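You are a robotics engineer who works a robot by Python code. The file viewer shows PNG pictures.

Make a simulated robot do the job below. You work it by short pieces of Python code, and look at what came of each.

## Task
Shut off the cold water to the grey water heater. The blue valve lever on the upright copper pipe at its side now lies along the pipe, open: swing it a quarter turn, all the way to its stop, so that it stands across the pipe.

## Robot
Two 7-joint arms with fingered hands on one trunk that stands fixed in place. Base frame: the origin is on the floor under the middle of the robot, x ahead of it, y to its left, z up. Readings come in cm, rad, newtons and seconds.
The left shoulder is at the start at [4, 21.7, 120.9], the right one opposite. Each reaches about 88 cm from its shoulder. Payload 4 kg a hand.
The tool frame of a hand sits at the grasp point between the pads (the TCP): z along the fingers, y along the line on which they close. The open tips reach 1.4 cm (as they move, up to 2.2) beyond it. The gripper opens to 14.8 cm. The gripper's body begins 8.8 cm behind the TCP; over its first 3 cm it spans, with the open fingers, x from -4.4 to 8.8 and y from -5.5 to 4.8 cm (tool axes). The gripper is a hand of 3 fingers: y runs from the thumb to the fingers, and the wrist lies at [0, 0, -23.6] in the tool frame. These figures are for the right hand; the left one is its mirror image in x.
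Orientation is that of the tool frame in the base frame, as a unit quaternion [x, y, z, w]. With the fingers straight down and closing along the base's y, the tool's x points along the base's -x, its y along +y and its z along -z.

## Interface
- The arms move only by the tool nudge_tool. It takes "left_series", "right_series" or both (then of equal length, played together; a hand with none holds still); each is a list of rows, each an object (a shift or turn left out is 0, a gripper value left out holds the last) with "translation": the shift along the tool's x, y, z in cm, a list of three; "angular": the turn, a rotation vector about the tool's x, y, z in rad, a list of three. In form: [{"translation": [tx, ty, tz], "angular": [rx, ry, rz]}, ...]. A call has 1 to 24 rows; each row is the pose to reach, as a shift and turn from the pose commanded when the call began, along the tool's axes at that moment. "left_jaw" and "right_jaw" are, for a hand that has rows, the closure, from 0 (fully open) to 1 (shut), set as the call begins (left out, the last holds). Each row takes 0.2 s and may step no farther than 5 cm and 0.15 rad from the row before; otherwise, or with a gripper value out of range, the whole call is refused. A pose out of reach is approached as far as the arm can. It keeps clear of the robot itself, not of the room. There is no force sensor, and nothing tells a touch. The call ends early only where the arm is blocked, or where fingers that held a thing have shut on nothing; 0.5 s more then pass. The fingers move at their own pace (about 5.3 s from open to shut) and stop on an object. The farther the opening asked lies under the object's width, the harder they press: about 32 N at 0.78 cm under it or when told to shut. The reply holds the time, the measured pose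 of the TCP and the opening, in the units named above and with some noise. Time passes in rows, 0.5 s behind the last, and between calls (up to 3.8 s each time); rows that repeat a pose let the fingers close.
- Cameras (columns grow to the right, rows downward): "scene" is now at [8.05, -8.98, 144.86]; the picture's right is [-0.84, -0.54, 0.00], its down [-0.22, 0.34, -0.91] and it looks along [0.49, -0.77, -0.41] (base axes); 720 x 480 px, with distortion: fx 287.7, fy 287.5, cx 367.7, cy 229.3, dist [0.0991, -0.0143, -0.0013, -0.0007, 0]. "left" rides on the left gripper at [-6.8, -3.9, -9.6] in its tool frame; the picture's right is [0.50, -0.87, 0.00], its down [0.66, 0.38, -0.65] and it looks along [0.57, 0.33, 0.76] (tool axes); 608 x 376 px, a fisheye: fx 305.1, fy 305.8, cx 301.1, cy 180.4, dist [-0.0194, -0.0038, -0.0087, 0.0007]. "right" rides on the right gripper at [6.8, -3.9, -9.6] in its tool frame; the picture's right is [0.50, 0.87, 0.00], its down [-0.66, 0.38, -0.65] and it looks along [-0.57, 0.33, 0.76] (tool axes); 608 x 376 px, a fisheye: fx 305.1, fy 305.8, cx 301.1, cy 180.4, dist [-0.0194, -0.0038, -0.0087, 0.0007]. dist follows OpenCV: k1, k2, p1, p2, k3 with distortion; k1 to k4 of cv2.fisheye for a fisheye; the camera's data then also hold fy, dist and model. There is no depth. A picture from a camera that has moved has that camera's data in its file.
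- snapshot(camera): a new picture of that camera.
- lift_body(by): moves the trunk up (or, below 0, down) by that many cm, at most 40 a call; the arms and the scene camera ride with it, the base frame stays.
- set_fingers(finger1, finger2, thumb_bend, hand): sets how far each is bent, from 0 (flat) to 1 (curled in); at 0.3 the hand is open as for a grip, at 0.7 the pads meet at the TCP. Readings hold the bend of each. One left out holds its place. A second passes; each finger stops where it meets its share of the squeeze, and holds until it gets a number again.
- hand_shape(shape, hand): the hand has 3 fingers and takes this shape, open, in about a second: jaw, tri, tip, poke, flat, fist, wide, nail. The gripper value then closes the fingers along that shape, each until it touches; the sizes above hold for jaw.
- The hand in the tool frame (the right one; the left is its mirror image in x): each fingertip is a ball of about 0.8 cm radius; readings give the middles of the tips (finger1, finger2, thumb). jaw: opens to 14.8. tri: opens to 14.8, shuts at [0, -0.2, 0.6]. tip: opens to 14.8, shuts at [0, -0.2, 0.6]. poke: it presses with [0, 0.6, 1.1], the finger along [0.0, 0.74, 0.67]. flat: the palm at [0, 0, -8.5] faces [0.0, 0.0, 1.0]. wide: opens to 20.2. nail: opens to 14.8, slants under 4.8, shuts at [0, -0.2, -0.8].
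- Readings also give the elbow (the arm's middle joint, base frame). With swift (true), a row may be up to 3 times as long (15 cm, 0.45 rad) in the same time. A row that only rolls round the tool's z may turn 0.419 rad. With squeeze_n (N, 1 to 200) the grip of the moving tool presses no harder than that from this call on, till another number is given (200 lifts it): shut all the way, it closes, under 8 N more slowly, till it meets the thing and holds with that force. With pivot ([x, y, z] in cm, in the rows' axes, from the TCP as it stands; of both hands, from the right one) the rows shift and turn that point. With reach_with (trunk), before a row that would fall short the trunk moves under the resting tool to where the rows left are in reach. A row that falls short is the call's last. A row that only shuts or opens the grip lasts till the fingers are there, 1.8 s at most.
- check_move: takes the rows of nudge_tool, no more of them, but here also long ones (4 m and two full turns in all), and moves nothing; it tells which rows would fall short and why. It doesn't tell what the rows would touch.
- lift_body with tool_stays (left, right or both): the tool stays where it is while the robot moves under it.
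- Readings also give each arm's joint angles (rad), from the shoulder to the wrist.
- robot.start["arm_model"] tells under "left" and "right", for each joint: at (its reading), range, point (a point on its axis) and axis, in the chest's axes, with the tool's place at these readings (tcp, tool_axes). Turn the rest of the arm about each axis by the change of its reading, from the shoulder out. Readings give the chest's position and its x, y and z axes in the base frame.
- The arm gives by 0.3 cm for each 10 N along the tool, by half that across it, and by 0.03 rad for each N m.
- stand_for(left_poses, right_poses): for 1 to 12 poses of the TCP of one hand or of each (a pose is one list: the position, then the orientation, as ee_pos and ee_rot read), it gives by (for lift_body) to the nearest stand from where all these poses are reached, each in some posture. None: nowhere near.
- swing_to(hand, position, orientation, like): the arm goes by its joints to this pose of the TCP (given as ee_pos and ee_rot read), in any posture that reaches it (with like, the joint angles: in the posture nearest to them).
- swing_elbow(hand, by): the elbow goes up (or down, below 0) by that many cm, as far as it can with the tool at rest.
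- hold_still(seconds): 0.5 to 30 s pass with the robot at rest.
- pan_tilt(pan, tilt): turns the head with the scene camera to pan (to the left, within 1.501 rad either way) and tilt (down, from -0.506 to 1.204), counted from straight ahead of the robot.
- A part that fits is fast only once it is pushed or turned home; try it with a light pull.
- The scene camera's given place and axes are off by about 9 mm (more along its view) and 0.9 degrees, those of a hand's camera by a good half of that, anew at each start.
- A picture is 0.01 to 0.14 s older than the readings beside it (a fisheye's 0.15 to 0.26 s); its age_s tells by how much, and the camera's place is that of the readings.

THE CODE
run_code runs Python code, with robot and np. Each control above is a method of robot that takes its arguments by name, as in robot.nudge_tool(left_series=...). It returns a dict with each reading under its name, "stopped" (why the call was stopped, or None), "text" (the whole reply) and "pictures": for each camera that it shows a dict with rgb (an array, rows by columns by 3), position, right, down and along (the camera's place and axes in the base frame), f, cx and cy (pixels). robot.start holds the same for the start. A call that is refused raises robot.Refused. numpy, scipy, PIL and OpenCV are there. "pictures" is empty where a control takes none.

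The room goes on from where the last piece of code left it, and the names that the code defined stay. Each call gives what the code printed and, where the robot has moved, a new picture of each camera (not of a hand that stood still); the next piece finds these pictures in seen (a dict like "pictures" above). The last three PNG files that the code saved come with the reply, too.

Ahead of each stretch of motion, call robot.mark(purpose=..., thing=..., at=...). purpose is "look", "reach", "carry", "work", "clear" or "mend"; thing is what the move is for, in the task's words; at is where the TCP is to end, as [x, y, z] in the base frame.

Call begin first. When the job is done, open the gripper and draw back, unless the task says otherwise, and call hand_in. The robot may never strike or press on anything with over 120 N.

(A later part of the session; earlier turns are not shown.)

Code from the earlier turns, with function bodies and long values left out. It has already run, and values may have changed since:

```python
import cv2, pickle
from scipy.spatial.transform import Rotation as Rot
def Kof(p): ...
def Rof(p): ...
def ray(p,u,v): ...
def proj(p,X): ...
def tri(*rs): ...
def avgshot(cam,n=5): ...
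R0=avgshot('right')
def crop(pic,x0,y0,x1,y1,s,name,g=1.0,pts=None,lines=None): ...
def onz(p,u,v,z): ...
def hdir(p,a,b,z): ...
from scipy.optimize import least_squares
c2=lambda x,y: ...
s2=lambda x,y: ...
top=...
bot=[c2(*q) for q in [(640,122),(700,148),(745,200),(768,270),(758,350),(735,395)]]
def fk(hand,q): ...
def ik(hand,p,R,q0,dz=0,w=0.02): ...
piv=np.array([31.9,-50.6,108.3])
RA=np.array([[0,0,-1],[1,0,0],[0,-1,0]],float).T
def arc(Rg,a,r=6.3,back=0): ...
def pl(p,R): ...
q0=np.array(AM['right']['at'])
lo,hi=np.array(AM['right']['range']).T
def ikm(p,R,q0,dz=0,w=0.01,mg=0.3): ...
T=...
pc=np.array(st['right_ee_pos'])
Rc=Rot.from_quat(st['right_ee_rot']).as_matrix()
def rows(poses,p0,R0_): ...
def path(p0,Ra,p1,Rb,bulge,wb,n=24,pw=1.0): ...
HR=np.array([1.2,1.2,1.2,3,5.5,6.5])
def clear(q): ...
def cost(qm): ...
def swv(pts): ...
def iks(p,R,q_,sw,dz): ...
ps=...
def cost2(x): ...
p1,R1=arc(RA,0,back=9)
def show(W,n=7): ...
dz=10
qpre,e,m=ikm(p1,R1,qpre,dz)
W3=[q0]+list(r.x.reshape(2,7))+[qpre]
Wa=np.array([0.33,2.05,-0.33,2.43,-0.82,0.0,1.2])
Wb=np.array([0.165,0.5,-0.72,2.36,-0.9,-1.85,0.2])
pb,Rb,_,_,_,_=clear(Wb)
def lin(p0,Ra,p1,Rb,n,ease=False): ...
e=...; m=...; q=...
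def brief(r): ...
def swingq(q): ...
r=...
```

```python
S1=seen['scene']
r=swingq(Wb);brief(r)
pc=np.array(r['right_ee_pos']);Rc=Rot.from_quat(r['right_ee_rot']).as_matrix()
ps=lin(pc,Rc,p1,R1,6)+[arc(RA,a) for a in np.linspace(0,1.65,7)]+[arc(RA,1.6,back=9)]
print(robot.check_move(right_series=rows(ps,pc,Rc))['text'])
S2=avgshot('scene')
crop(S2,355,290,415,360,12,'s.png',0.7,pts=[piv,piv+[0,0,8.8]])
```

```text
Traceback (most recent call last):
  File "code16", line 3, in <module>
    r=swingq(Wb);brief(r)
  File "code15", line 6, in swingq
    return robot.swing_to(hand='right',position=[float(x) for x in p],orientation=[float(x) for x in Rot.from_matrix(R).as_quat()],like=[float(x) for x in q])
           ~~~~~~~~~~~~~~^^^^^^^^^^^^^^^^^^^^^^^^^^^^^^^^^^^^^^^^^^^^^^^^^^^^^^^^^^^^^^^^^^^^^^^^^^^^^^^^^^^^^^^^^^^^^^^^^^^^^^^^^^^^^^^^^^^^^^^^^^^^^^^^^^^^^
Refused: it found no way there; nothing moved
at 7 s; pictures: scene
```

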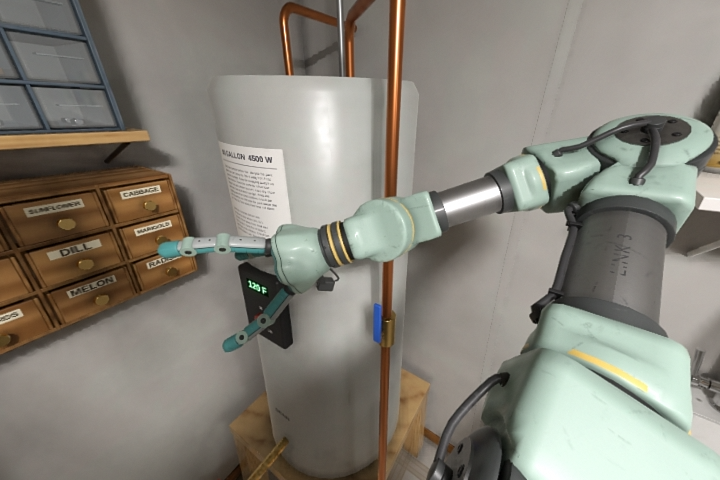

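```python
qa=np.array(r['right_joint angles'])
cands=[np.array([0.2,0.75,-0.7,2.36,-0.9,-1.75,0.3]),np.array([0.2,1.0,-0.65,2.38,-0.88,-1.4,0.5])]
for c in cands: show([qa,c],7)
pc=np.array(r['right_ee_pos']);Rc=Rot.from_quat(r['right_ee_rot']).as_matrix()
ps=[clear(qa+(cands[0]-qa)*s)[:2] for s in np.linspace(0,1,9)[1:]]
ps+=lin(*ps[-1],p1,R1,6)+[arc(RA,a) for a in np.linspace(0,1.65,7)]+[arc(RA,1.6,back=9)]
print(robot.check_move(right_series=rows(ps,pc,Rc))['text'])
ps=lin(pc,Rc,p1,R1,14)+[arc(RA,a) for a in np.linspace(0,1.65,7)]+[arc(RA,1.6,back=9)]
print(robot.check_move(right_series=rows(ps,pc,Rc))['text'])
S1=avgshot('scene')
crop(S1,355,290,415,360,12,'s.png',0.7,pts=[piv,piv+[0,0,8.8]])
```

```text
[ 45.  -27.4 133.8] [ 0.82  0.58 -0.01] [ 0.03 -0.06 -1.  ] 4.7 12.6 21.3 [  4. -57. 140.] [ 26. -41. 134.]
[ 46.9 -28.7 134.3] [0.84 0.48 0.25] [ 0.29  0.   -0.96] 5.1 14.3 21.3 [  6. -58. 133.] [ 27. -40. 128.]
[ 47.7 -30.7 133.5] [0.84 0.29 0.46] [ 0.48  0.01 -0.88] 4.7 16.2 19.8 [  8. -57. 125.] [ 28. -38. 123.]
[ 47.4 -32.6 131.4] [0.81 0.05 0.59] [ 0.59 -0.06 -0.81] 5.8 18.0 17.1 [ 10. -55. 117.] [ 28. -34. 118.]
[ 45.8 -33.9 128.2] [ 0.75 -0.22  0.62] [ 0.6  -0.17 -0.78] 7.1 19.5 13.2 [ 11. -51. 110.] [ 28. -29. 113.]
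[ 43.1 -34.1 124.2] [ 0.67 -0.47  0.58] [ 0.51 -0.28 -0.81] 10.5 20.7 8.7 [ 12. -45. 104.] [ 27. -23. 111.]
-
[ 44.5 -27.2 133.3] [ 0.81  0.58 -0.08] [-0.04 -0.07 -1.  ] 4.8 12.4 21.2 [  3. -57. 142.] [ 25. -41. 135.]
[ 46.3 -28.1 133.4] [0.84 0.53 0.14] [ 0.17 -0.01 -0.99] 4.8 13.7 21.4 [  5. -58. 136.] [ 27. -41. 130.]
[ 47.4 -29.3 132.9] [0.85 0.41 0.32] [ 0.34  0.03 -0.94] 4.9 15.2 20.7 [  7. -58. 129.] [ 27. -39. 125.]
[ 47.8 -30.8 131.6] [0.85 0.25 0.47] [ 0.48  0.02 -0.88] 5.0 16.7 19.0 [  9. -57. 123.] [ 28. -37. 121.]
[ 47.4 -32.1 129.5] [0.83 0.05 0.55] [ 0.56 -0.03 -0.83] 6.4 18.1 16.4 [ 10. -55. 116.] [ 28. -33. 116.]
[ 46.2 -33.  126.8] [ 0.8  -0.16  0.58] [ 0.57 -0.11 -0.81] 7.5 19.3 13.1 [ 11. -51. 111.] [ 27. -29. 113.]
-
every row is in reach
right fingertips at the last pose, as now bent (base frame): [[32.8, -42.2, 112.4], [18.6, -42.2, 111.9], [26.1, -42.2, 99.9]]
right hand would fall short: row 1, 2, 3, 4, 5, 6, 7, 8, 9, 10, 11, 12, 13, 14, 15, 16, 17, 18, 19, 20, 21, 22 (row 1: joint 4 at its end (1 is at the shoulder); short by 0.7 cm and 0.07 rad; another posture of the arm reaches the last pose; with reach_with the robot looks for a place from which the rows are in reach)
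right fingertips at the last pose, as now bent (base frame): [[32.8, -42.2, 112.4], [18.6, -42.2, 111.9], [26.1, -42.2, 99.9]]
at 7 s; pictures: scene, s.png
```

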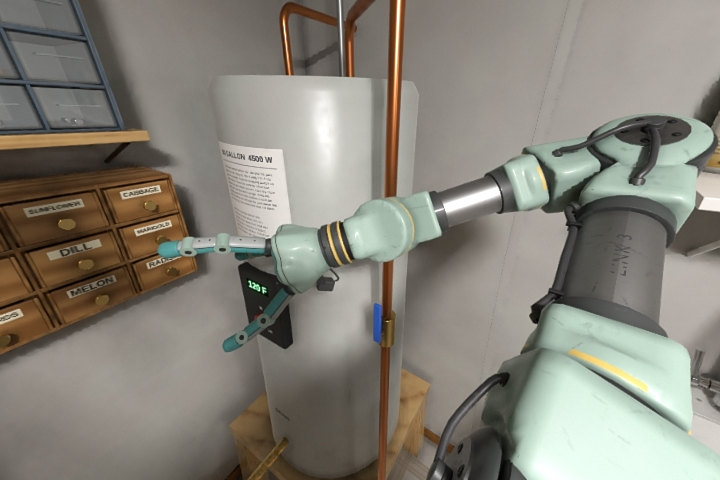

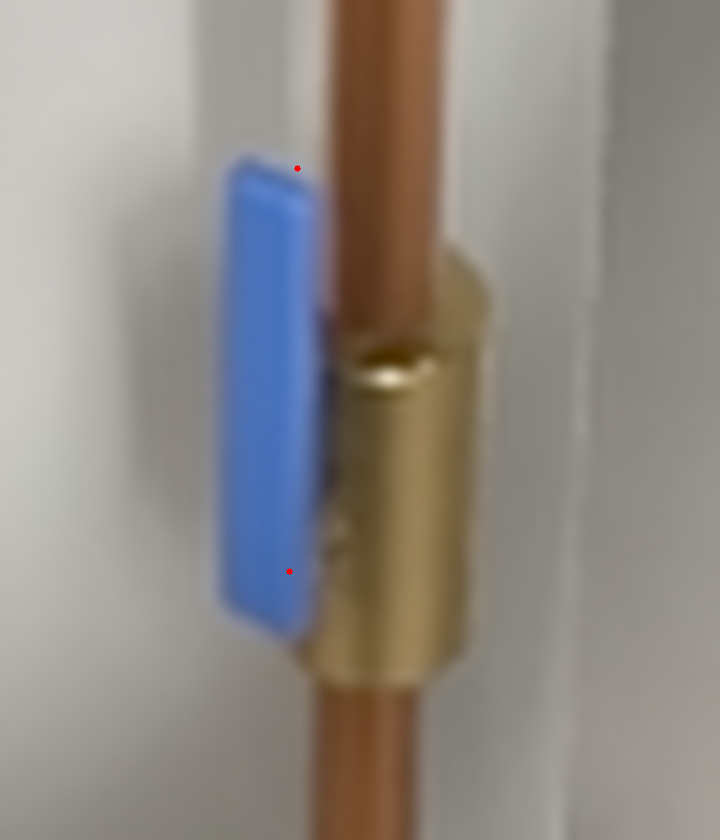

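```python
from scipy.interpolate import CubicSpline
piv=np.array([32.0,-50.6,108.3]);p1,R1=arc(RA,0,back=8)
qpre,e,m=ikm(p1,R1,qpre,dz)
def mk(qmid,n):
    cs=CubicSpline([0,0.55,1],np.array([qa,qmid,qpre]),bc_type='natural')
    S=np.linspace(0,1,200);C=[clear(cs(s)) for s in S]
    L=np.r_[0,np.cumsum([np.linalg.norm(Rot.from_matrix(a[1].T@b[1]).as_rotvec()) for a,b in zip(C[:-1],C[1:])])]
    u=np.linspace(0,1,n+1)[1:];u=0.7*u+0.3*(3*u**2-2*u**3)
    return [clear(cs(s))[:2] for s in np.interp(u*L[-1],L,S)],L[-1],min(c[2] for c in C)
for qmid in [cands[0],np.array([0.15,0.8,-0.65,2.36,-0.8,-1.5,0.3]),np.array([0.1,0.8,-0.6,2.36,-0.7,-1.2,0.2])]:
    ps,L,cl=mk(qmid,16)
    ps2=ps+[arc(RA,a) for a in np.linspace(0,1.65,6)]+[arc(RA,1.6,back=9)]
    print(L,cl,robot.check_move(right_series=rows(ps2,pc,Rc))['text'].split('\n')[0])
    q=qa.copy()
    for i,(p,R) in enumerate(ps2):
        q,e,m=ik('right',p,R,q,dz)
        if i%3==0 or i>=21: print('  ',p.round(0),R[:,2].round(2),q.round(2),round(e,3),round(m,2),np.round(clear(q)[2:5],1),clear(q)[5][3].round(0))
```

```text
2.900560609249668 4.224538546006004 every row is in reach
   [ 43. -27. 133.] [ 0.79  0.58 -0.18] [ 0.33  1.97 -0.38  2.44 -0.84 -0.15  1.16] 0.0 0.08 [ 5.1 12.3 20.8] [  2. -56. 145.]
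   [ 47. -30. 132.] [0.86 0.43 0.27] [ 0.22  1.6  -0.47  2.41 -0.85 -0.69  0.88] 0.0 0.1 [ 4.8 15.5 20.9] [  7. -58. 131.]
   [ 47. -32. 128.] [ 0.82 -0.04  0.57] [ 0.16  1.07 -0.57  2.38 -0.91 -1.23  0.49] 0.0 0.13 [ 7.7 18.5 14.8] [  9. -53. 113.]
   [ 42. -35. 124.] [ 0.61 -0.57  0.55] [ 0.13  0.6  -0.58  2.35 -0.98 -1.69  0.17] 0.0 0.16 [10.2 21.5  7.9] [ 11. -41. 101.]
   [ 37. -39. 120.] [ 0.3  -0.91  0.29] [ 0.15  0.28 -0.41  2.33 -0.94 -2.   -0.02] 0.0 0.19 [ 6.7 17.1  7.8] [ 12. -31.  96.]
   [ 32. -43. 115.] [-0. -1.  0.] [ 0.15  0.09 -0.17  2.3  -0.85 -2.19 -0.11] 0.0 0.21 [ 6.3 16.2 10.2] [ 12. -24.  95.]
   [ 28. -51. 113.] [ 0. -1.  0.] [ 0.01  0.11  0.14  2.38 -0.79 -1.89  0.44] 0.0 0.13 [ 1.7 22.8 12. ] [  7. -26.  95.]
   [ 26. -51. 108.] [ 0. -1.  0.] [-0.13 -0.08  0.27  2.32 -0.97 -1.57  1.49] 0.0 0.2 [-1.4 27.6 10.3] [  2. -20.  94.]
   [ 26. -42. 108.] [ 0. -1.  0.] [-0.16 -0.23  0.03  2.34 -1.21 -1.67  1.52] 0.0 0.18 [ 6.2 22.8  4.4] [  1. -14.  95.]
2.7379434690993567 4.057264307853105 every row is in reach
   [ 44. -27. 132.] [ 0.79  0.58 -0.18] [ 0.32  1.96 -0.38  2.44 -0.84 -0.15  1.16] 0.0 0.08 [ 5.  12.4 21. ] [  2. -56. 144.]
   [ 48. -29. 128.] [0.89 0.41 0.23] [ 0.18  1.51 -0.48  2.41 -0.79 -0.68  0.79] 0.0 0.11 [ 4.1 16.4 20.3] [  7. -58. 128.]
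   [ 48. -31. 122.] [ 0.89 -0.08  0.44] [ 0.13  0.97 -0.6   2.37 -0.81 -1.23  0.39] 0.0 0.14 [ 8.7 20.  12.7] [  9. -51. 110.]
   [ 44. -35. 120.] [ 0.69 -0.6   0.41] [ 0.12  0.55 -0.55  2.34 -0.84 -1.68  0.13] 0.0 0.17 [ 9.9 21.3  7.9] [ 10. -40. 100.]
   [ 38. -40. 118.] [ 0.33 -0.92  0.22] [ 0.14  0.28 -0.36  2.32 -0.84 -2.   -0.01] 0.0 0.19 [ 4.9 17.5  8.6] [ 12. -31.  96.]
   [ 32. -43. 115.] [-0. -1.  0.] [ 0.15  0.1  -0.18  2.3  -0.84 -2.21 -0.1 ] 0.0 0.21 [ 6.3 16.2 10.2] [ 12. -25.  95.]
   [ 28. -51. 113.] [ 0. -1.  0.] [ 0.    0.12  0.13  2.38 -0.78 -1.91  0.45] 0.0 0.13 [ 1.7 22.8 12. ] [  7. -27.  95.]
   [ 26. -51. 108.] [ 0. -1.  0.] [-0.13 -0.07  0.26  2.32 -0.96 -1.59  1.5 ] 0.0 0.2 [-1.4 27.6 10.3] [  2. -20.  94.]
   [ 26. -42. 108.] [ 0. -1.  0.] [-0.16 -0.21  0.02  2.34 -1.2  -1.69  1.52] 0.0 0.18 [ 6.2 22.8  4.4] [  1. -14.  95.]
2.6255009942041507 4.021151310983157 every row is in reach
   [ 44. -27. 131.] [ 0.78  0.6  -0.19] [ 0.3   1.93 -0.38  2.43 -0.85 -0.15  1.15] 0.0 0.08 [ 4.8 12.5 21.1] [  3. -56. 143.]
   [ 48. -27. 122.] [0.91 0.39 0.17] [ 0.17  1.33 -0.56  2.4  -0.71 -0.67  0.59] 0.0 0.12 [ 5.2 17.3 18.1] [  8. -57. 121.]
   [ 49. -28. 117.] [ 0.95 -0.11  0.3 ] [ 0.13  0.83 -0.65  2.36 -0.69 -1.26  0.24] 0.0 0.15 [10.3 21.   9.8] [ 10. -47. 106.]
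   [ 46. -35. 118.] [ 0.73 -0.61  0.3 ] [ 0.13  0.5  -0.52  2.34 -0.72 -1.68  0.07] 0.0 0.18 [10.9 20.6  7.9] [ 11. -38.  99.]
   [ 39. -41. 117.] [ 0.35 -0.92  0.16] [ 0.14  0.27 -0.34  2.32 -0.77 -2.   -0.03] 0.0 0.2 [ 4.2 17.6  9. ] [ 12. -31.  96.]
   [ 32. -43. 115.] [-0. -1.  0.] [ 0.15  0.1  -0.19  2.3  -0.83 -2.22 -0.09] 0.0 0.21 [ 6.3 16.2 10.2] [ 12. -25.  96.]
   [ 28. -51. 113.] [ 0. -1.  0.] [ 0.    0.13  0.12  2.38 -0.77 -1.92  0.46] 0.0 0.13 [ 1.7 22.8 12. ] [  7. -27.  95.]
   [ 26. -51. 108.] [ 0. -1.  0.] [-0.13 -0.06  0.26  2.32 -0.96 -1.6   1.5 ] 0.0 0.2 [-1.4 27.6 10.3] [  2. -20.  94.]
   [ 26. -42. 108.] [ 0. -1.  0.] [-0.16 -0.21  0.02  2.34 -1.19 -1.7   1.53] 0.0 0.18 [ 6.2 22.8  4.4] [  1. -14.  95.]
at 7 s; pictures: scene
```

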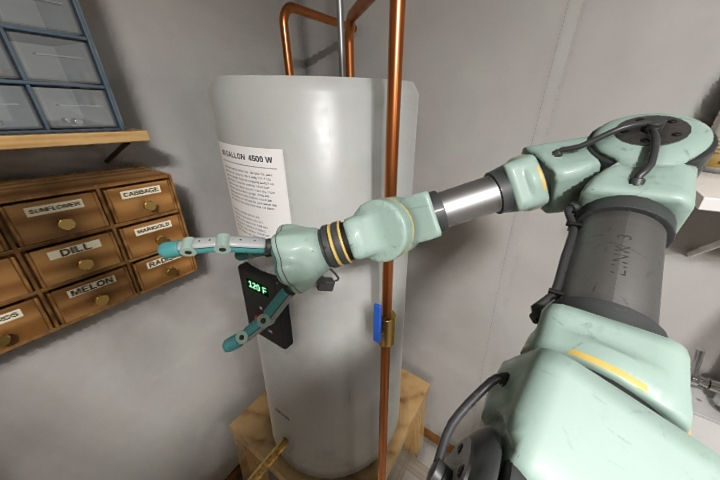

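```python
ps,L,cl=mk(np.array([0.15,0.8,-0.65,2.36,-0.8,-1.5,0.3]),24)
rw=rows(ps,pc,Rc)
t=robot.check_move(right_series=rw)['text'];print(t)
if t.startswith('every row'):
    robot.mark(purpose='reach',thing='blue valve lever',at=[float(x) for x in p1])
    r=robot.nudge_tool(right_series=rw,right_jaw=0.62);brief(r)
    cmd=(p1.copy(),R1.copy())
```

```text
every row is in reach
right fingertips at the last pose, as now bent (base frame): [[36.3, -43.2, 107.5], [36.3, -43.2, 121.7], [24.0, -43.2, 114.5]]
{'stopped': None, 't': 12.1, 'right_ee_pos': [32.31, -42.7, 114.5], 'right_ee_rot': [0.5, 0.501, -0.497, 0.503], 'right_gripper_width': 5.56, 'right_joint angles': [0.147, 0.084, -0.171, 2.316, -0.857, -2.178, -0.12], 'right_elbow': [12.33, -24.3, 95.28], 'right_fingertips': [[3.12, 1.78, 0.57], [-3.12, 1.78, 0.6], [0.03, -3.57, 0.57]], 'chest position': [0.48, -0.2, 130.93]}
at 12 s; pictures: scene, right
```

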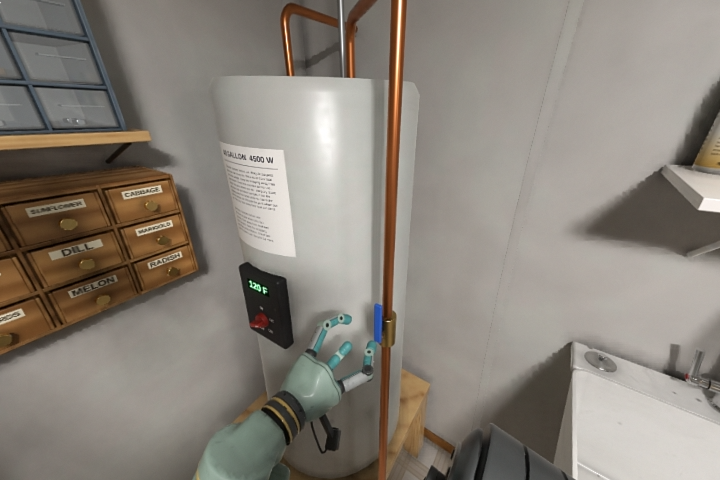

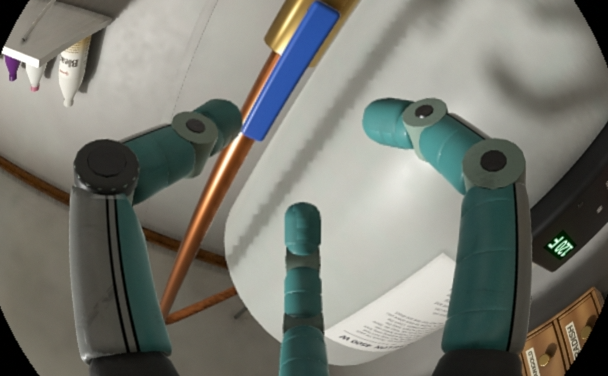

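```python
R2=avgshot('right');S2=avgshot('scene')
rr=robot.snapshot(camera='right');brief(rr)
def box(c,x,y,z0,z1,a=0):
    Q=Rot.from_rotvec(np.array([0,-1,0])*a).as_matrix()
    V=lambda i,j,k:c+Q@[i*x,j*y,k]
    Ls=[[V(-1,-1,k),V(1,-1,k),V(1,1,k),V(-1,1,k),V(-1,-1,k)] for k in (z0,z1)]
    Ls+=[[V(i,j,k) for k in np.linspace(z0,z1,6)] for i in(-1,1) for j in(-1,1)]
    return Ls
crop(R2,220,0,380,160,6,'r.png',0.8)
crop(R2,220,0,380,160,6,'r2.png',0.8,lines=box(piv,.9,.45,-1,8.8))
pc=np.array(rr['right_ee_pos']);Rc=Rot.from_quat(rr['right_ee_rot']).as_matrix()
T=pc+np.array(rr['right_fingertips'])@Rc.T
crop(S2,300,290,415,400,8,'s.png',0.8,lines=box(piv,.9,.45,-1,8.8),pts=T)
print(proj(R2,T),R2['position'])
```

```text
{'stopped': None}
Traceback (most recent call last):
  File "code20", line 12, in <module>
    pc=np.array(rr['right_ee_pos']);Rc=Rot.from_quat(rr['right_ee_rot']).as_matrix()
                ~~^^^^^^^^^^^^^^^^
KeyError: 'right_ee_pos'
at 12 s; pictures: r.png, r2.png
```

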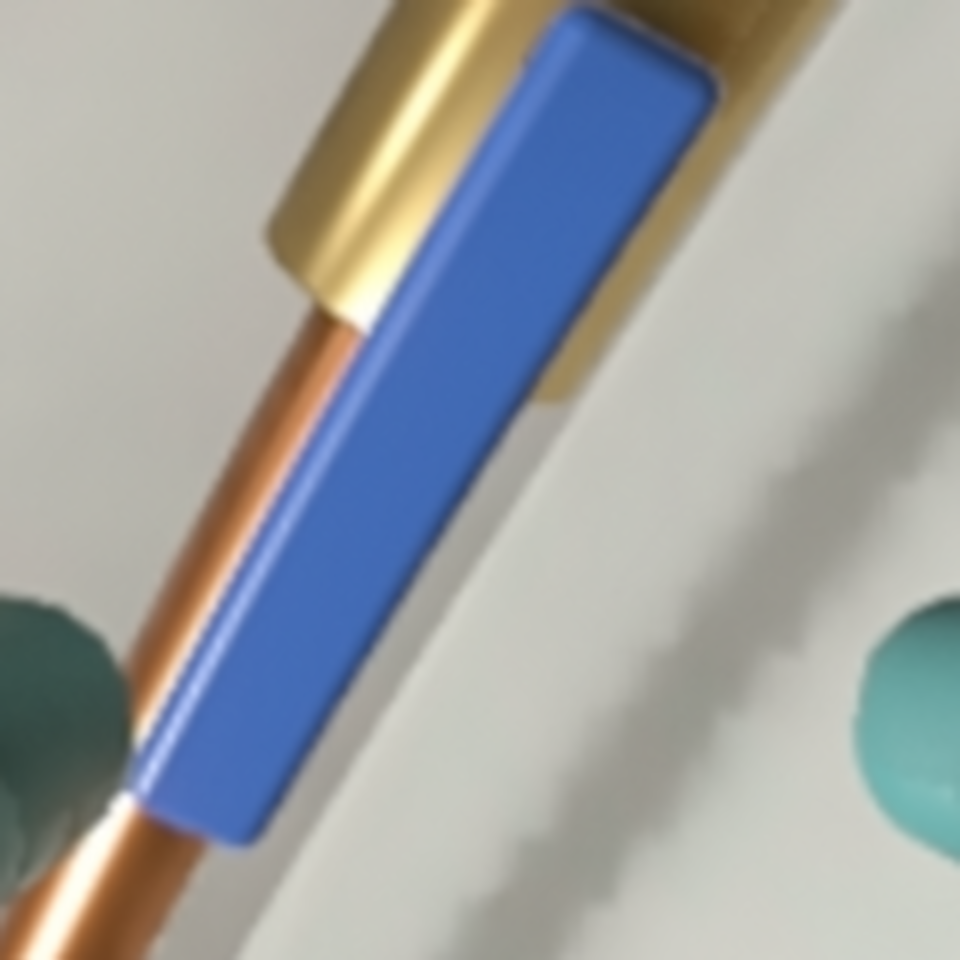

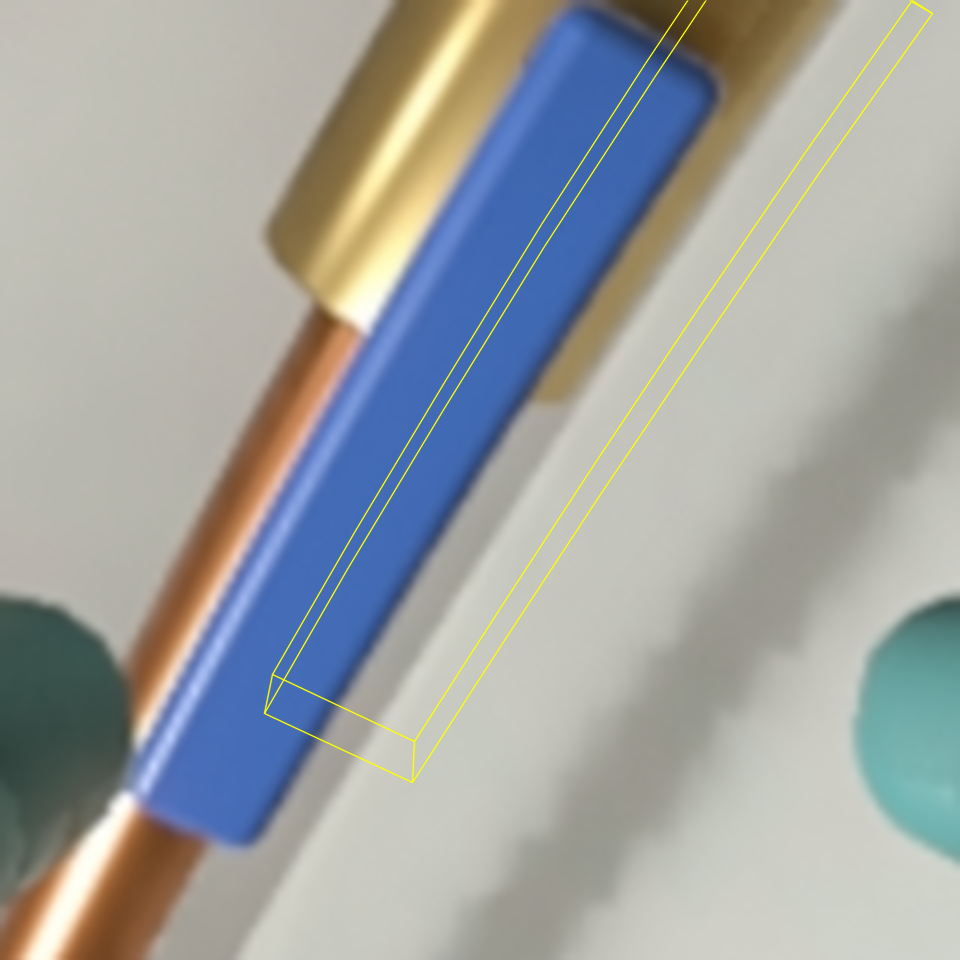

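```python
r2=r
def tipsW(r):
    p=np.array(r['right_ee_pos']);R=Rot.from_quat(r['right_ee_rot']).as_matrix();return p+np.array(r['right_fingertips'])@R.T
def ball(pic,c,rad=0.8):
    d=c-pic['position'];d/=np.linalg.norm(d);a=np.cross(d,[.3,.5,.8]);a/=np.linalg.norm(a);b=np.cross(d,a)
    return [c+rad*(np.cos(t)*a+np.sin(t)*b) for t in np.linspace(0,2*np.pi,30)]
T=tipsW(r2)
crop(S2,300,290,415,400,9,'s.png',0.8,lines=box(piv,.9,.45,-1,8.8)+[ball(S2,c) for c in T],pts=T)
crop(R2,170,80,450,260,4,'r.png',0.8,lines=[ball(R2,c) for c in T],pts=T)
T0=tipsW(robot.start)
crop(R0,60,40,540,300,3,'r2.png',0.8,lines=[ball(R0,c) for c in T0],pts=T0)
print(R2['position'],T)
c3=lambda x,y:(220+x/6-.5,y/6-.5)
print('top front -x',tri(ray(R0,*c2(245,795)),ray(R2,*c3(135,795))))
print('top front +x',tri(ray(R0,*c2(235,935)),ray(R2,*c3(250,848))))
print('bot front -x',tri(ray(R0,*c2(782,422)),ray(R2,*c3(580,12))))
print('bot front +x',tri(ray(R0,*c2(765,538)),ray(R2,*c3(715,92))))
```

```text
[ 28.36 -33.06 107.65] [[ 34.11  -43.254 111.388]
 [ 34.079 -43.291 117.628]
 [ 28.744 -43.295 114.452]]
top front -x (array([ 30.235, -49.461, 118.296]), [0.03, 0.03])
top front +x (array([ 31.58 , -49.429, 118.276]), [0.0, 0.0])
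bot front -x (array([ 30.256, -49.6  , 109.066]), [0.12, 0.12])
bot front +x (array([ 31.591, -49.473, 109.058]), [0.07, 0.07])
at 12 s; pictures: s.png, r.png, r2.png
```

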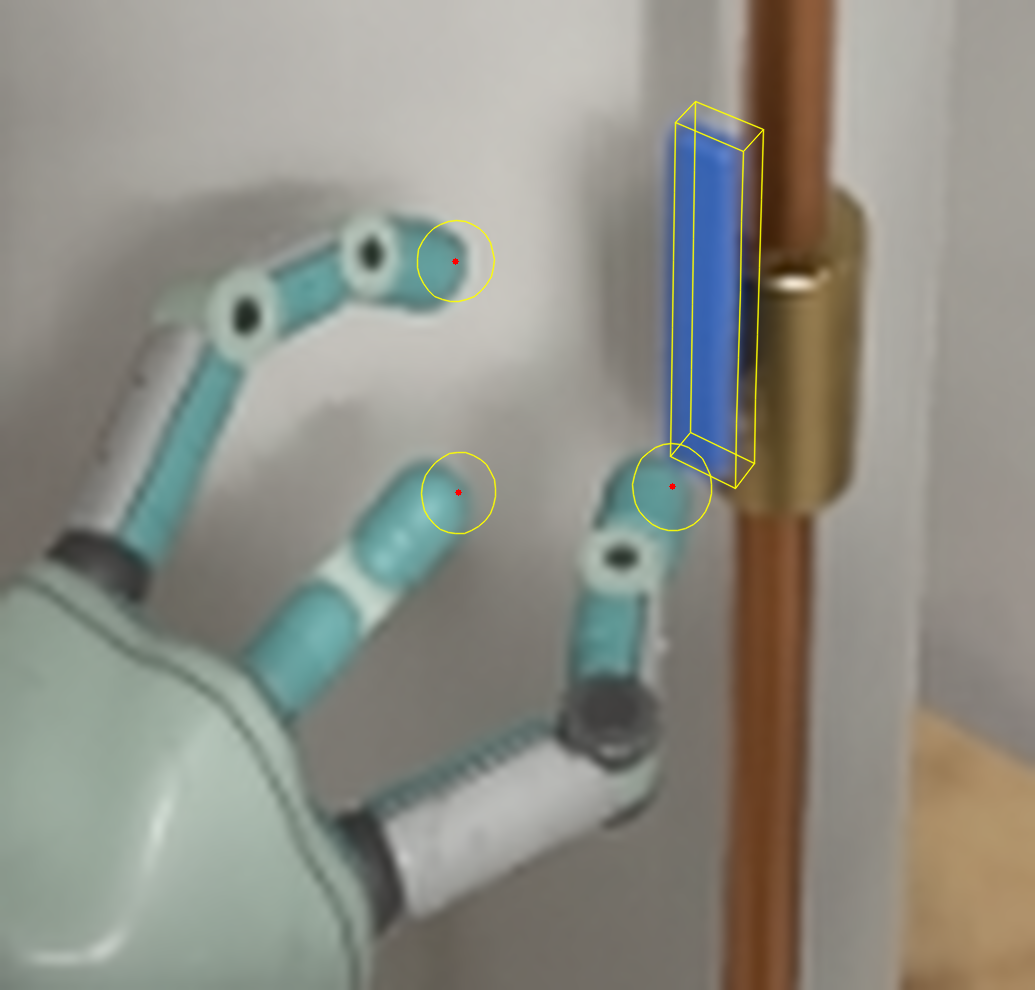

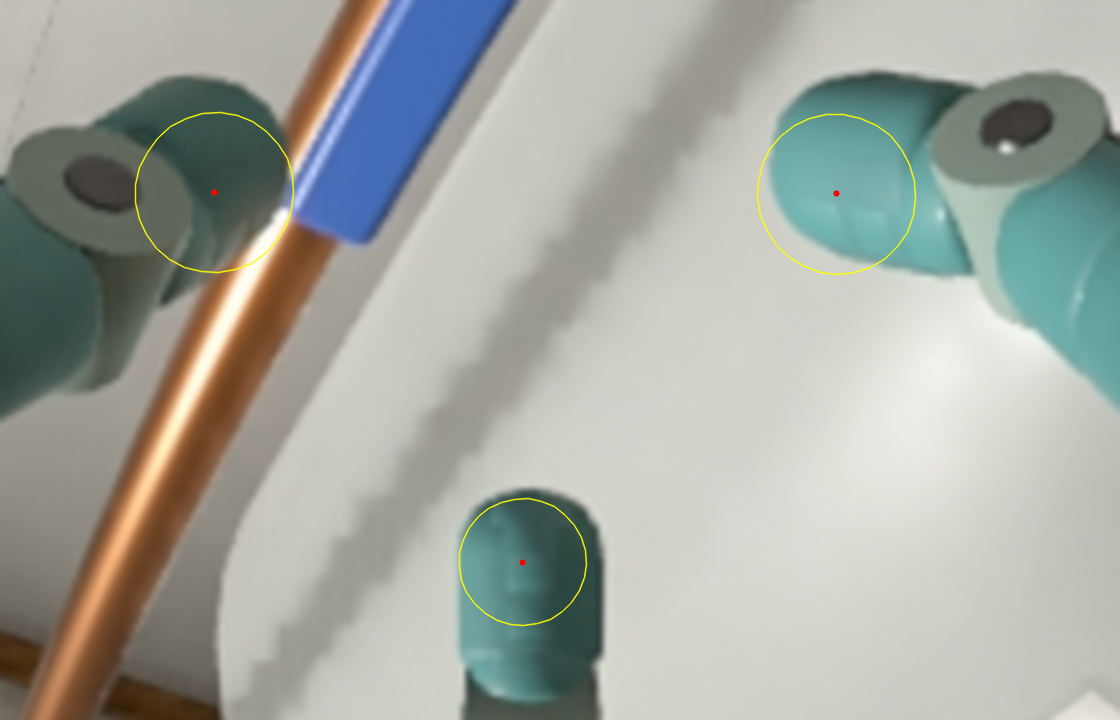

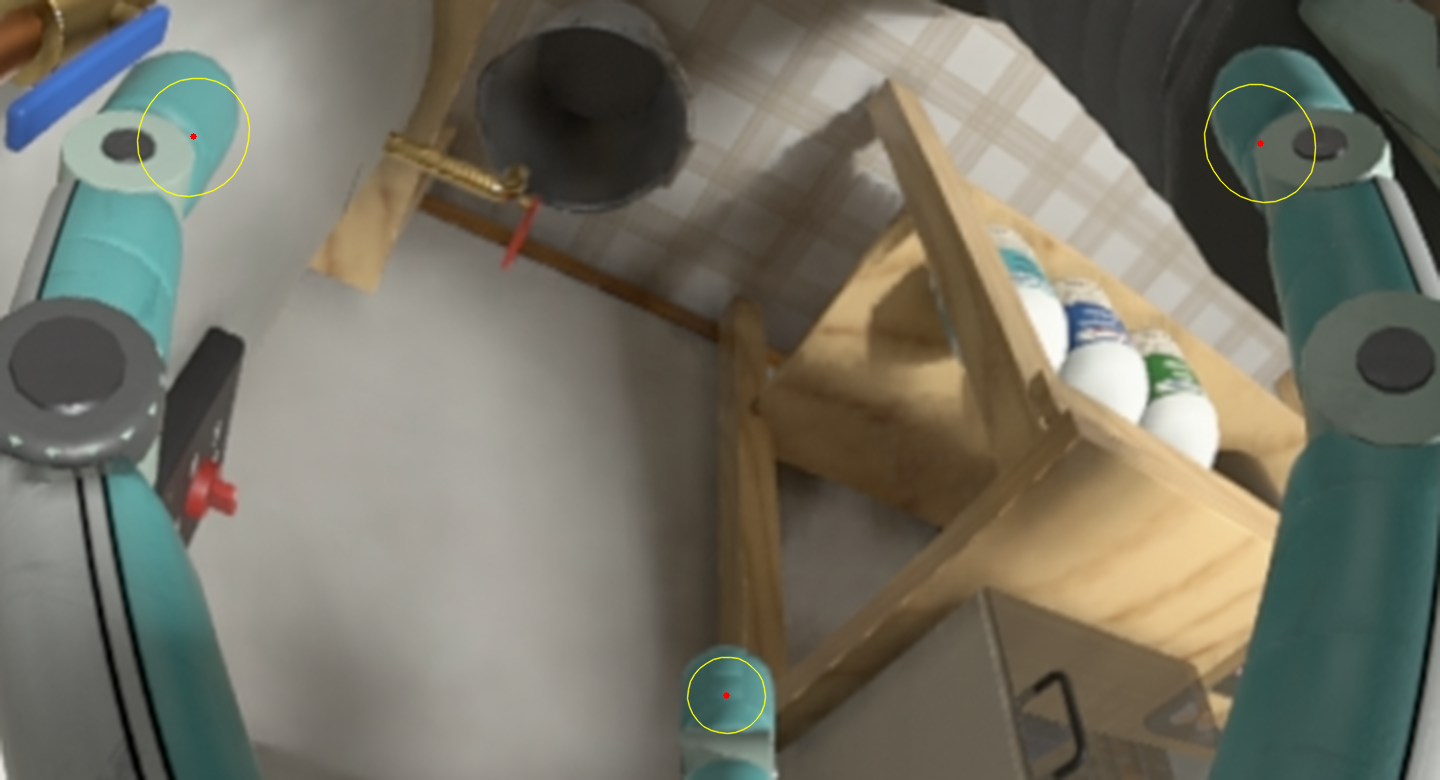

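```python
from scipy.spatial import ConvexHull
def adj(p,e):
    q=dict(p);R=Rof(p);q['position']=p['position']+R@e[:3];R=R@Rot.from_rotvec(e[3:]).as_matrix()
    q['right'],q['down'],q['along']=R.T;return q
def contour(p,x0,y0,x1,y1,n=50):
    a=cv2.resize(np.asarray(p['rgb'],np.float32)[y0:y1,x0:x1],None,fx=6,fy=6,interpolation=cv2.INTER_CUBIC)
    b=a[...,2]-a[...,0];th=np.percentile(b[b>40],60)*0.42
    c=max(cv2.findContours((b>th).astype(np.uint8),cv2.RETR_EXTERNAL,cv2.CHAIN_APPROX_NONE)[0],key=len)[:,0]
    c=c[::max(1,len(c)//n)];return (c+.5)/6-.5+[x0,y0]
def camrays(p,uv): return np.array([Rof(p).T@ray(p,*x)[1] for x in uv])
def silres(p,cr,V,rad):
    D=cr@Rof(p).T;o=p['position'];c=V.mean(0)-o;dist=np.linalg.norm(c);c/=dist
    a=np.cross(c,[.1,.2,1]);a/=np.linalg.norm(a);b=np.cross(c,a)
    f=lambda X:np.c_[X@a/(X@c),X@b/(X@c)]
    H=ConvexHull(f(V-o));P_=f(D);hv=H.points[H.vertices];A=hv;B=np.roll(hv,-1,0)
    t=np.clip(((P_[:,None]-A)*(B-A)).sum(2)/((B-A)**2).sum(1),0,1)
    d=np.linalg.norm(P_[:,None]-(A+t[...,None]*(B-A)),axis=2).min(1)
    s=np.sign((P_@H.equations[:,:2].T+H.equations[:,2]).max(1))
    return (d*s-rad/dist)*300
obs=[(R0,0,camrays(R0,contour(R0,55,35,125,95))),(R2,0,camrays(R2,contour(R2,230,0,350,150))),(S1,1,camrays(S1,contour(S1,365,295,390,350)))]
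crt,crb=camrays(R0,top),camrays(R0,bot)
rim2=camrays(R2,[c3(266,238),c3(285,272),c3(318,302),c3(365,332),c3(535,400),c3(562,402)])
side2=camrays(R2,[c3(395,5),c3(330,110),c3(275,210),c3(845,5),c3(700,205),c3(580,385)])
tipobs=[(R2,0,T[2],(170+207/4-.5,80+165/4-.5),4),(R2,0,T[0],(170+853/4-.5,80+162/4-.5),4),(R2,0,T[1],(170+531/4-.5,80+555/4-.5),2.5),
        (S2,1,T[2],(300+652/9-.5,290+497/9-.5),1),(S2,1,T[0],(300+428/9-.5,290+503/9-.5),1),(S2,1,T[1],(300+428/9-.5,290+264/9-.5),1)]
def levV(x,a=0):
    c=x[:3];Q=Rot.from_rotvec([0,0,x[3]]).as_matrix()@Rot.from_rotvec([0,-a,0]).as_matrix();w,t,z0,z1=x[4:8];rd=.18
    return np.array([c+Q@[i*(w-rd),j*(t-rd),k] for i in(-1,1) for j in(-1,1) for k in(z0+rd,z1-rd)])
def res(x):
    E=[x[11:17],x[17:23]];out=[]
    for p,k,cr in obs: out+=list(silres(adj(p,E[k]),cr,levV(x),.18)*0.6)
    Q=Rot.from_rotvec([0,0,x[3]]).as_matrix();bc=x[:3]+Q@[0,-x[8],0]
    for p,cr,z in [(R0,crt,x[10]),(R0,crb,-x[10]),(R2,rim2,x[10])]:
        q=adj(p,E[0]);D=cr@Rof(q).T;o=q['position'];X=o+D*((bc[2]+z-o[2])/D[:,2])[:,None]
        out+=list((np.linalg.norm(X[:,:2]-bc[:2],axis=1)-x[9])*(8 if p is R0 else 4))
    q=adj(R2,E[0]);D=side2@Rof(q).T;v=bc-q['position']
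    out+=list((np.abs(D[:,0]*v[1]-D[:,1]*v[0])/np.hypot(D[:,0],D[:,1])-x[9])*12)
    for p,k,X,uv,s in tipobs: out+=list((proj(adj(p,E[k]),X)[0]-uv)/s)
    out+=list(E[0][:3]/.3)+list(E[0][3:]/.006)+list(E[1][:3]/.6)+list(E[1][3:]/.01)
    return np.array(out)
x0=np.r_[30.9,-49.8,110,0,.8,.4,-1,8.5,3.6,1.95,3.5,np.zeros(12)]
f=least_squares(res,x0,loss='soft_l1',x_scale='jac');X=f.x
print(X[:11],X[11:17],X[17:],np.std(f.fun));print(np.sqrt(np.diag(np.linalg.inv(f.jac.T@f.jac)))[:11])
crop(adj(R2,X[11:17]),220,0,380,160,5,'r2.png',0.8,lines=box(X[:3],*X[4:8]))
crop(adj(R0,X[11:17]),45,5,130,100,9,'r.png',0.8,lines=box(X[:3],*X[4:8])+[[X[:3],X[:3]-[0,X[8]-X[9],0]]])
```

```text
[ 30.954 -49.297 109.923   0.003   0.715   0.371  -0.629   8.365   3.707
   1.938   3.475] [-0.029  0.17   0.442 -0.    -0.     0.007] [ 0.234  0.001  0.18   0.001  0.006 -0.001] 0.23365195794971033
[0.064 0.131 0.122 0.01  0.021 0.043 0.099 0.129 0.074 0.033 0.069]
at 12 s; pictures: r2.png, r.png
```

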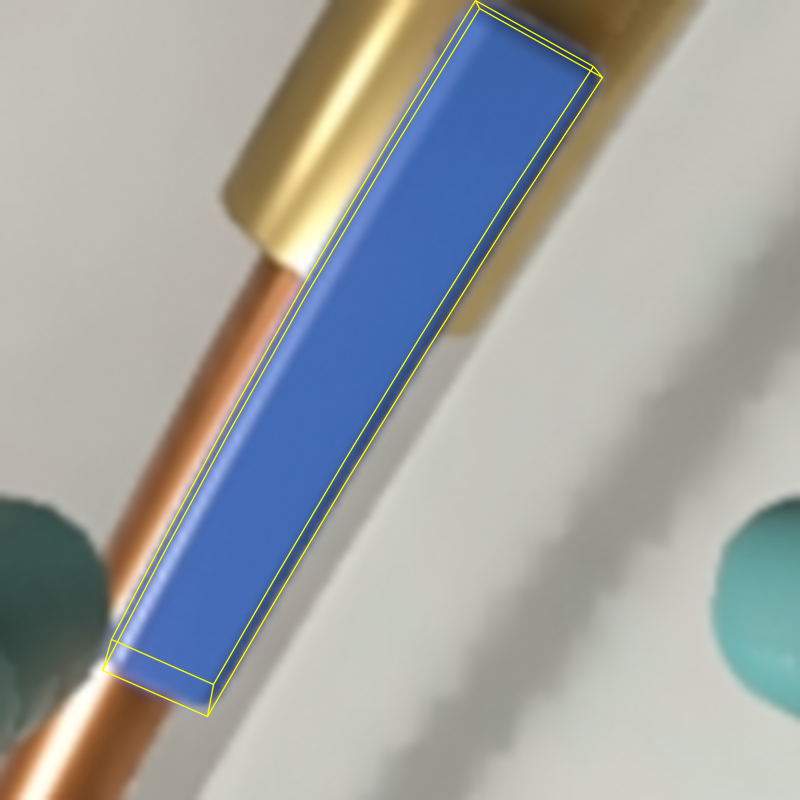

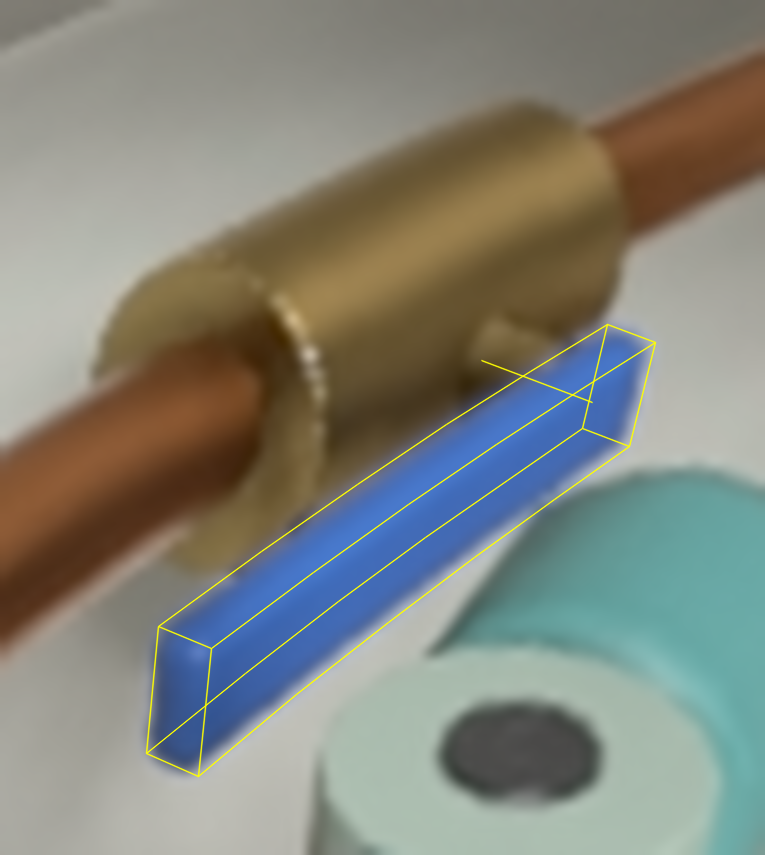

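```python
piv=np.array([30.95,-49.4,109.92])
def cur(r): return np.array(r['right_ee_pos']),Rot.from_quat(r['right_ee_rot']).as_matrix()
pc,Rc=cur(r2)
pg=piv+[0.55,0.25,5.7]
ps=[]
for s in np.linspace(0,1,8)[1:]:
    a=1-(1-s)**2.5;b=0.4*s+0.6*(3*s*s-2*s**3)
    ps.append((pc+(pg-pc)*[a,b,a],RA))
def turn(p,R,a):
    Q=Rot.from_rotvec([0,-a,0]).as_matrix();return piv+Q@(p-piv),Q@R
t=robot.check_move(right_series=rows(ps+[turn(pg,RA,a) for a in np.linspace(0,1.68,9)[1:]],pc,Rc))['text'];print(t)
if t.startswith('every row'):
    robot.mark(purpose='reach',thing='blue valve lever',at=[float(x) for x in pg])
    r3=robot.nudge_tool(right_series=rows(ps,pc,Rc),right_jaw=0.67);brief(r3)
    R3=adj(avgshot('right',3),X[11:17]);S3=adj(avgshot('scene',3),X[17:])
    T=tipsW(r3);print(T)
    crop(R3,170,0,450,280,3,'r.png',0.8,lines=box(X[:3],*X[4:8]),pts=T)
    crop(S3,330,280,420,370,10,'s.png',0.8,pts=T)
```

```text
every row is in reach
right fingertips at the last pose, as now bent (base frame): [[28.0, -49.6, 112.1], [21.8, -49.6, 111.4], [25.5, -49.6, 106.4]]
{'stopped': None, 't': 14.1, 'right_ee_pos': [31.24, -49.05, 115.67], 'right_ee_rot': [0.502, 0.5, -0.5, 0.498], 'right_gripper_width': 5.0, 'right_joint angles': [0.138, 0.202, -0.003, 2.358, -0.695, -2.135, -0.173], 'right_elbow': [12.21, -29.06, 95.96], 'right_fingertips': [[2.81, 1.59, 0.45], [-2.78, 1.52, 0.53], [-0.01, -3.31, 0.64]], 'chest position': [0.48, -0.25, 130.9]}
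[[ 32.828 -49.495 112.858]
 [ 32.758 -49.597 118.448]
 [ 27.927 -49.677 115.677]]
at 14 s; pictures: scene, right, r.png, s.png
```

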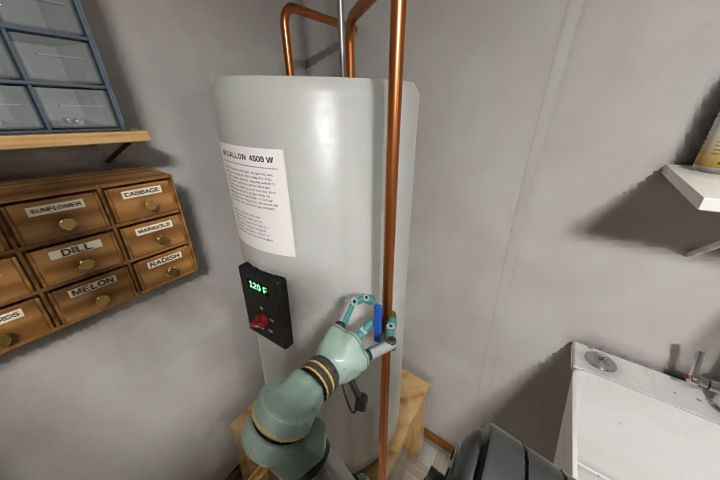

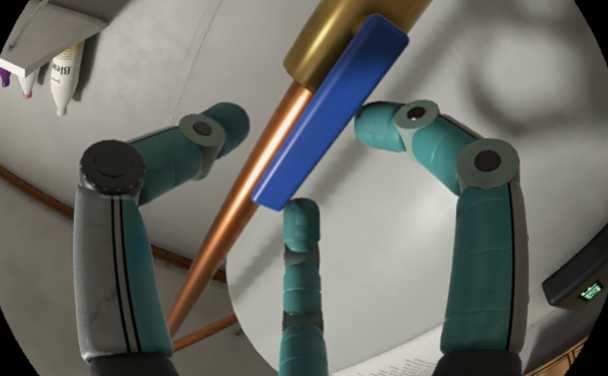

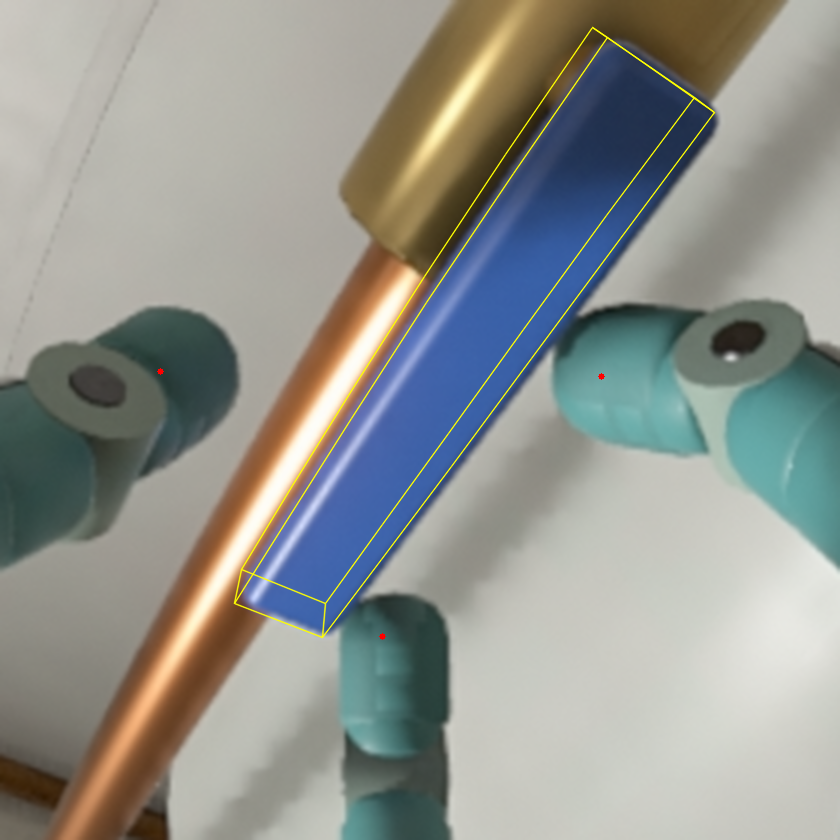

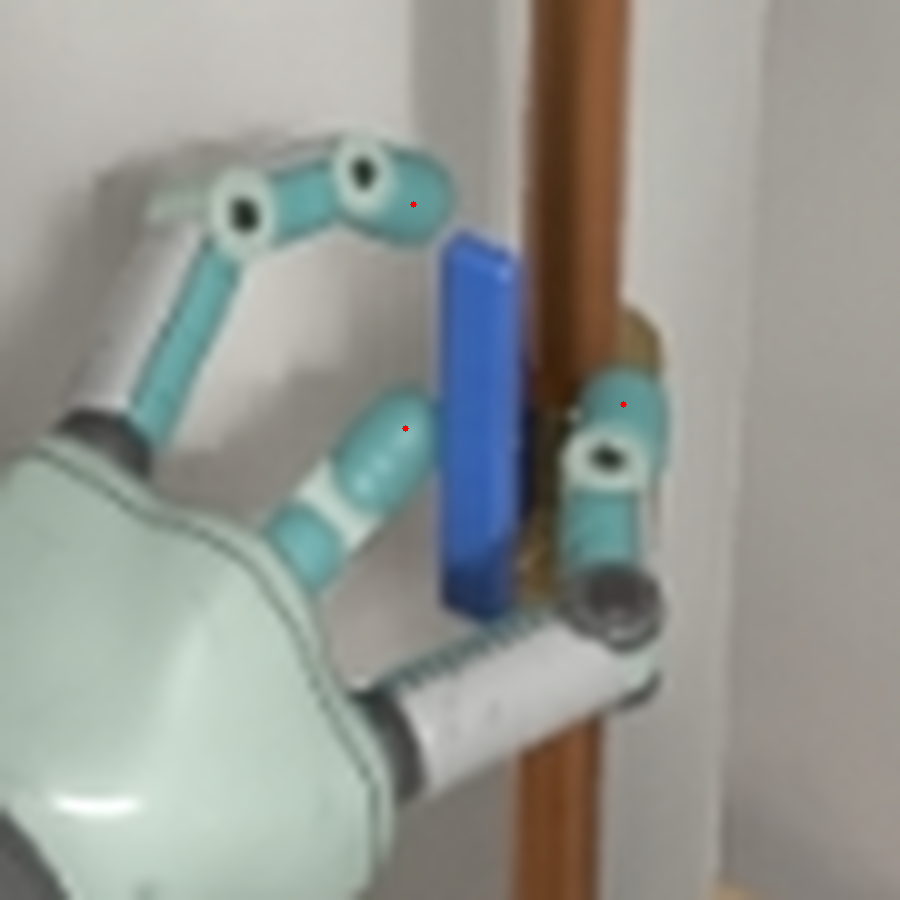

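```python
robot.mark(purpose='reach',thing='blue valve lever',at=[31.55,-49.1,115.5])
r4=robot.nudge_tool(right_series=[{'translation':[0.15*s,0.3*s,0.05*s]} for s in (0.3,0.55,0.75,0.9,1.0)],right_jaw=1.0);brief(r4)
print(r4['text'])
R4=adj(avgshot('right',3),X[11:17]);S4=adj(avgshot('scene',3),X[17:])
T=tipsW(r4);print(T)
crop(R4,170,0,450,280,3,'r.png',0.8,lines=box(X[:3],*X[4:8]),pts=T)
crop(S4,330,280,420,370,10,'s.png',0.8,pts=T)
```

```text
{'stopped': None, 't': 17.8, 'right_ee_pos': [31.54, -49.33, 115.61], 'right_ee_rot': [-0.5, -0.5, 0.502, -0.498], 'right_gripper_width': 1.83, 'right_joint angles': [0.14, 0.208, -0.003, 2.347, -0.696, -2.131, -0.171], 'right_elbow': [12.24, -29.26, 95.66], 'right_fingertips': [[0.08, 0.71, 0.25], [-0.92, 0.82, 0.1], [0.0, -1.82, 0.46]], 'chest position': [0.56, -0.25, 130.82]}
t: 17.8
left_ee_pos: [38.27, -1.01, 139.41]
left_ee_rot: [-0.001, 1.0, 0.0, -0.001]
left_gripper_width: 14.78
left_shape: jaw
left_bend: [0.3, 0.3, 0.3]
left_fingertips: [[-7.07, 4.1, 0.65], [7.09, 4.1, 0.61], [0.05, -8.16, 0.58]]
left_joint angles: [2.368, 0.182, -1.623, 1.485, -1.532, 2.135, -0.962]
left_elbow: [29.89, 25.37, 156.92]
right_ee_pos: [31.54, -49.33, 115.61]
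right_ee_rot: [-0.5, -0.5, 0.502, -0.498]
right_gripper_width: 1.83
right_shape: jaw
right_bend: [0.72, 0.7, 0.64]
right_fingertips: [[0.08, 0.71, 0.25], [-0.92, 0.82, 0.1], [0.0, -1.82, 0.46]]
right_joint angles: [0.14, 0.208, -0.003, 2.347, -0.696, -2.131, -0.171]
right_elbow: [12.24, -29.26, 95.66]
right joints allow a turn about the tool's z of: [1.92, -3.316]
trunk travel left (down, up): [-47.9, 2.7]
chest position: [0.56, -0.25, 130.82]
chest axes: [[1.0, -0.0002, -0.0036], [0.0002, 1.0, 0.0022], [0.0036, -0.0022, 1.0]]
head pan, tilt: [-1.0, 0.415]
[[ 32.249 -49.583 115.527]
 [ 32.363 -49.433 116.527]
 [ 29.718 -49.783 115.617]]
at 18 s; pictures: scene, right, r.png, s.png
```

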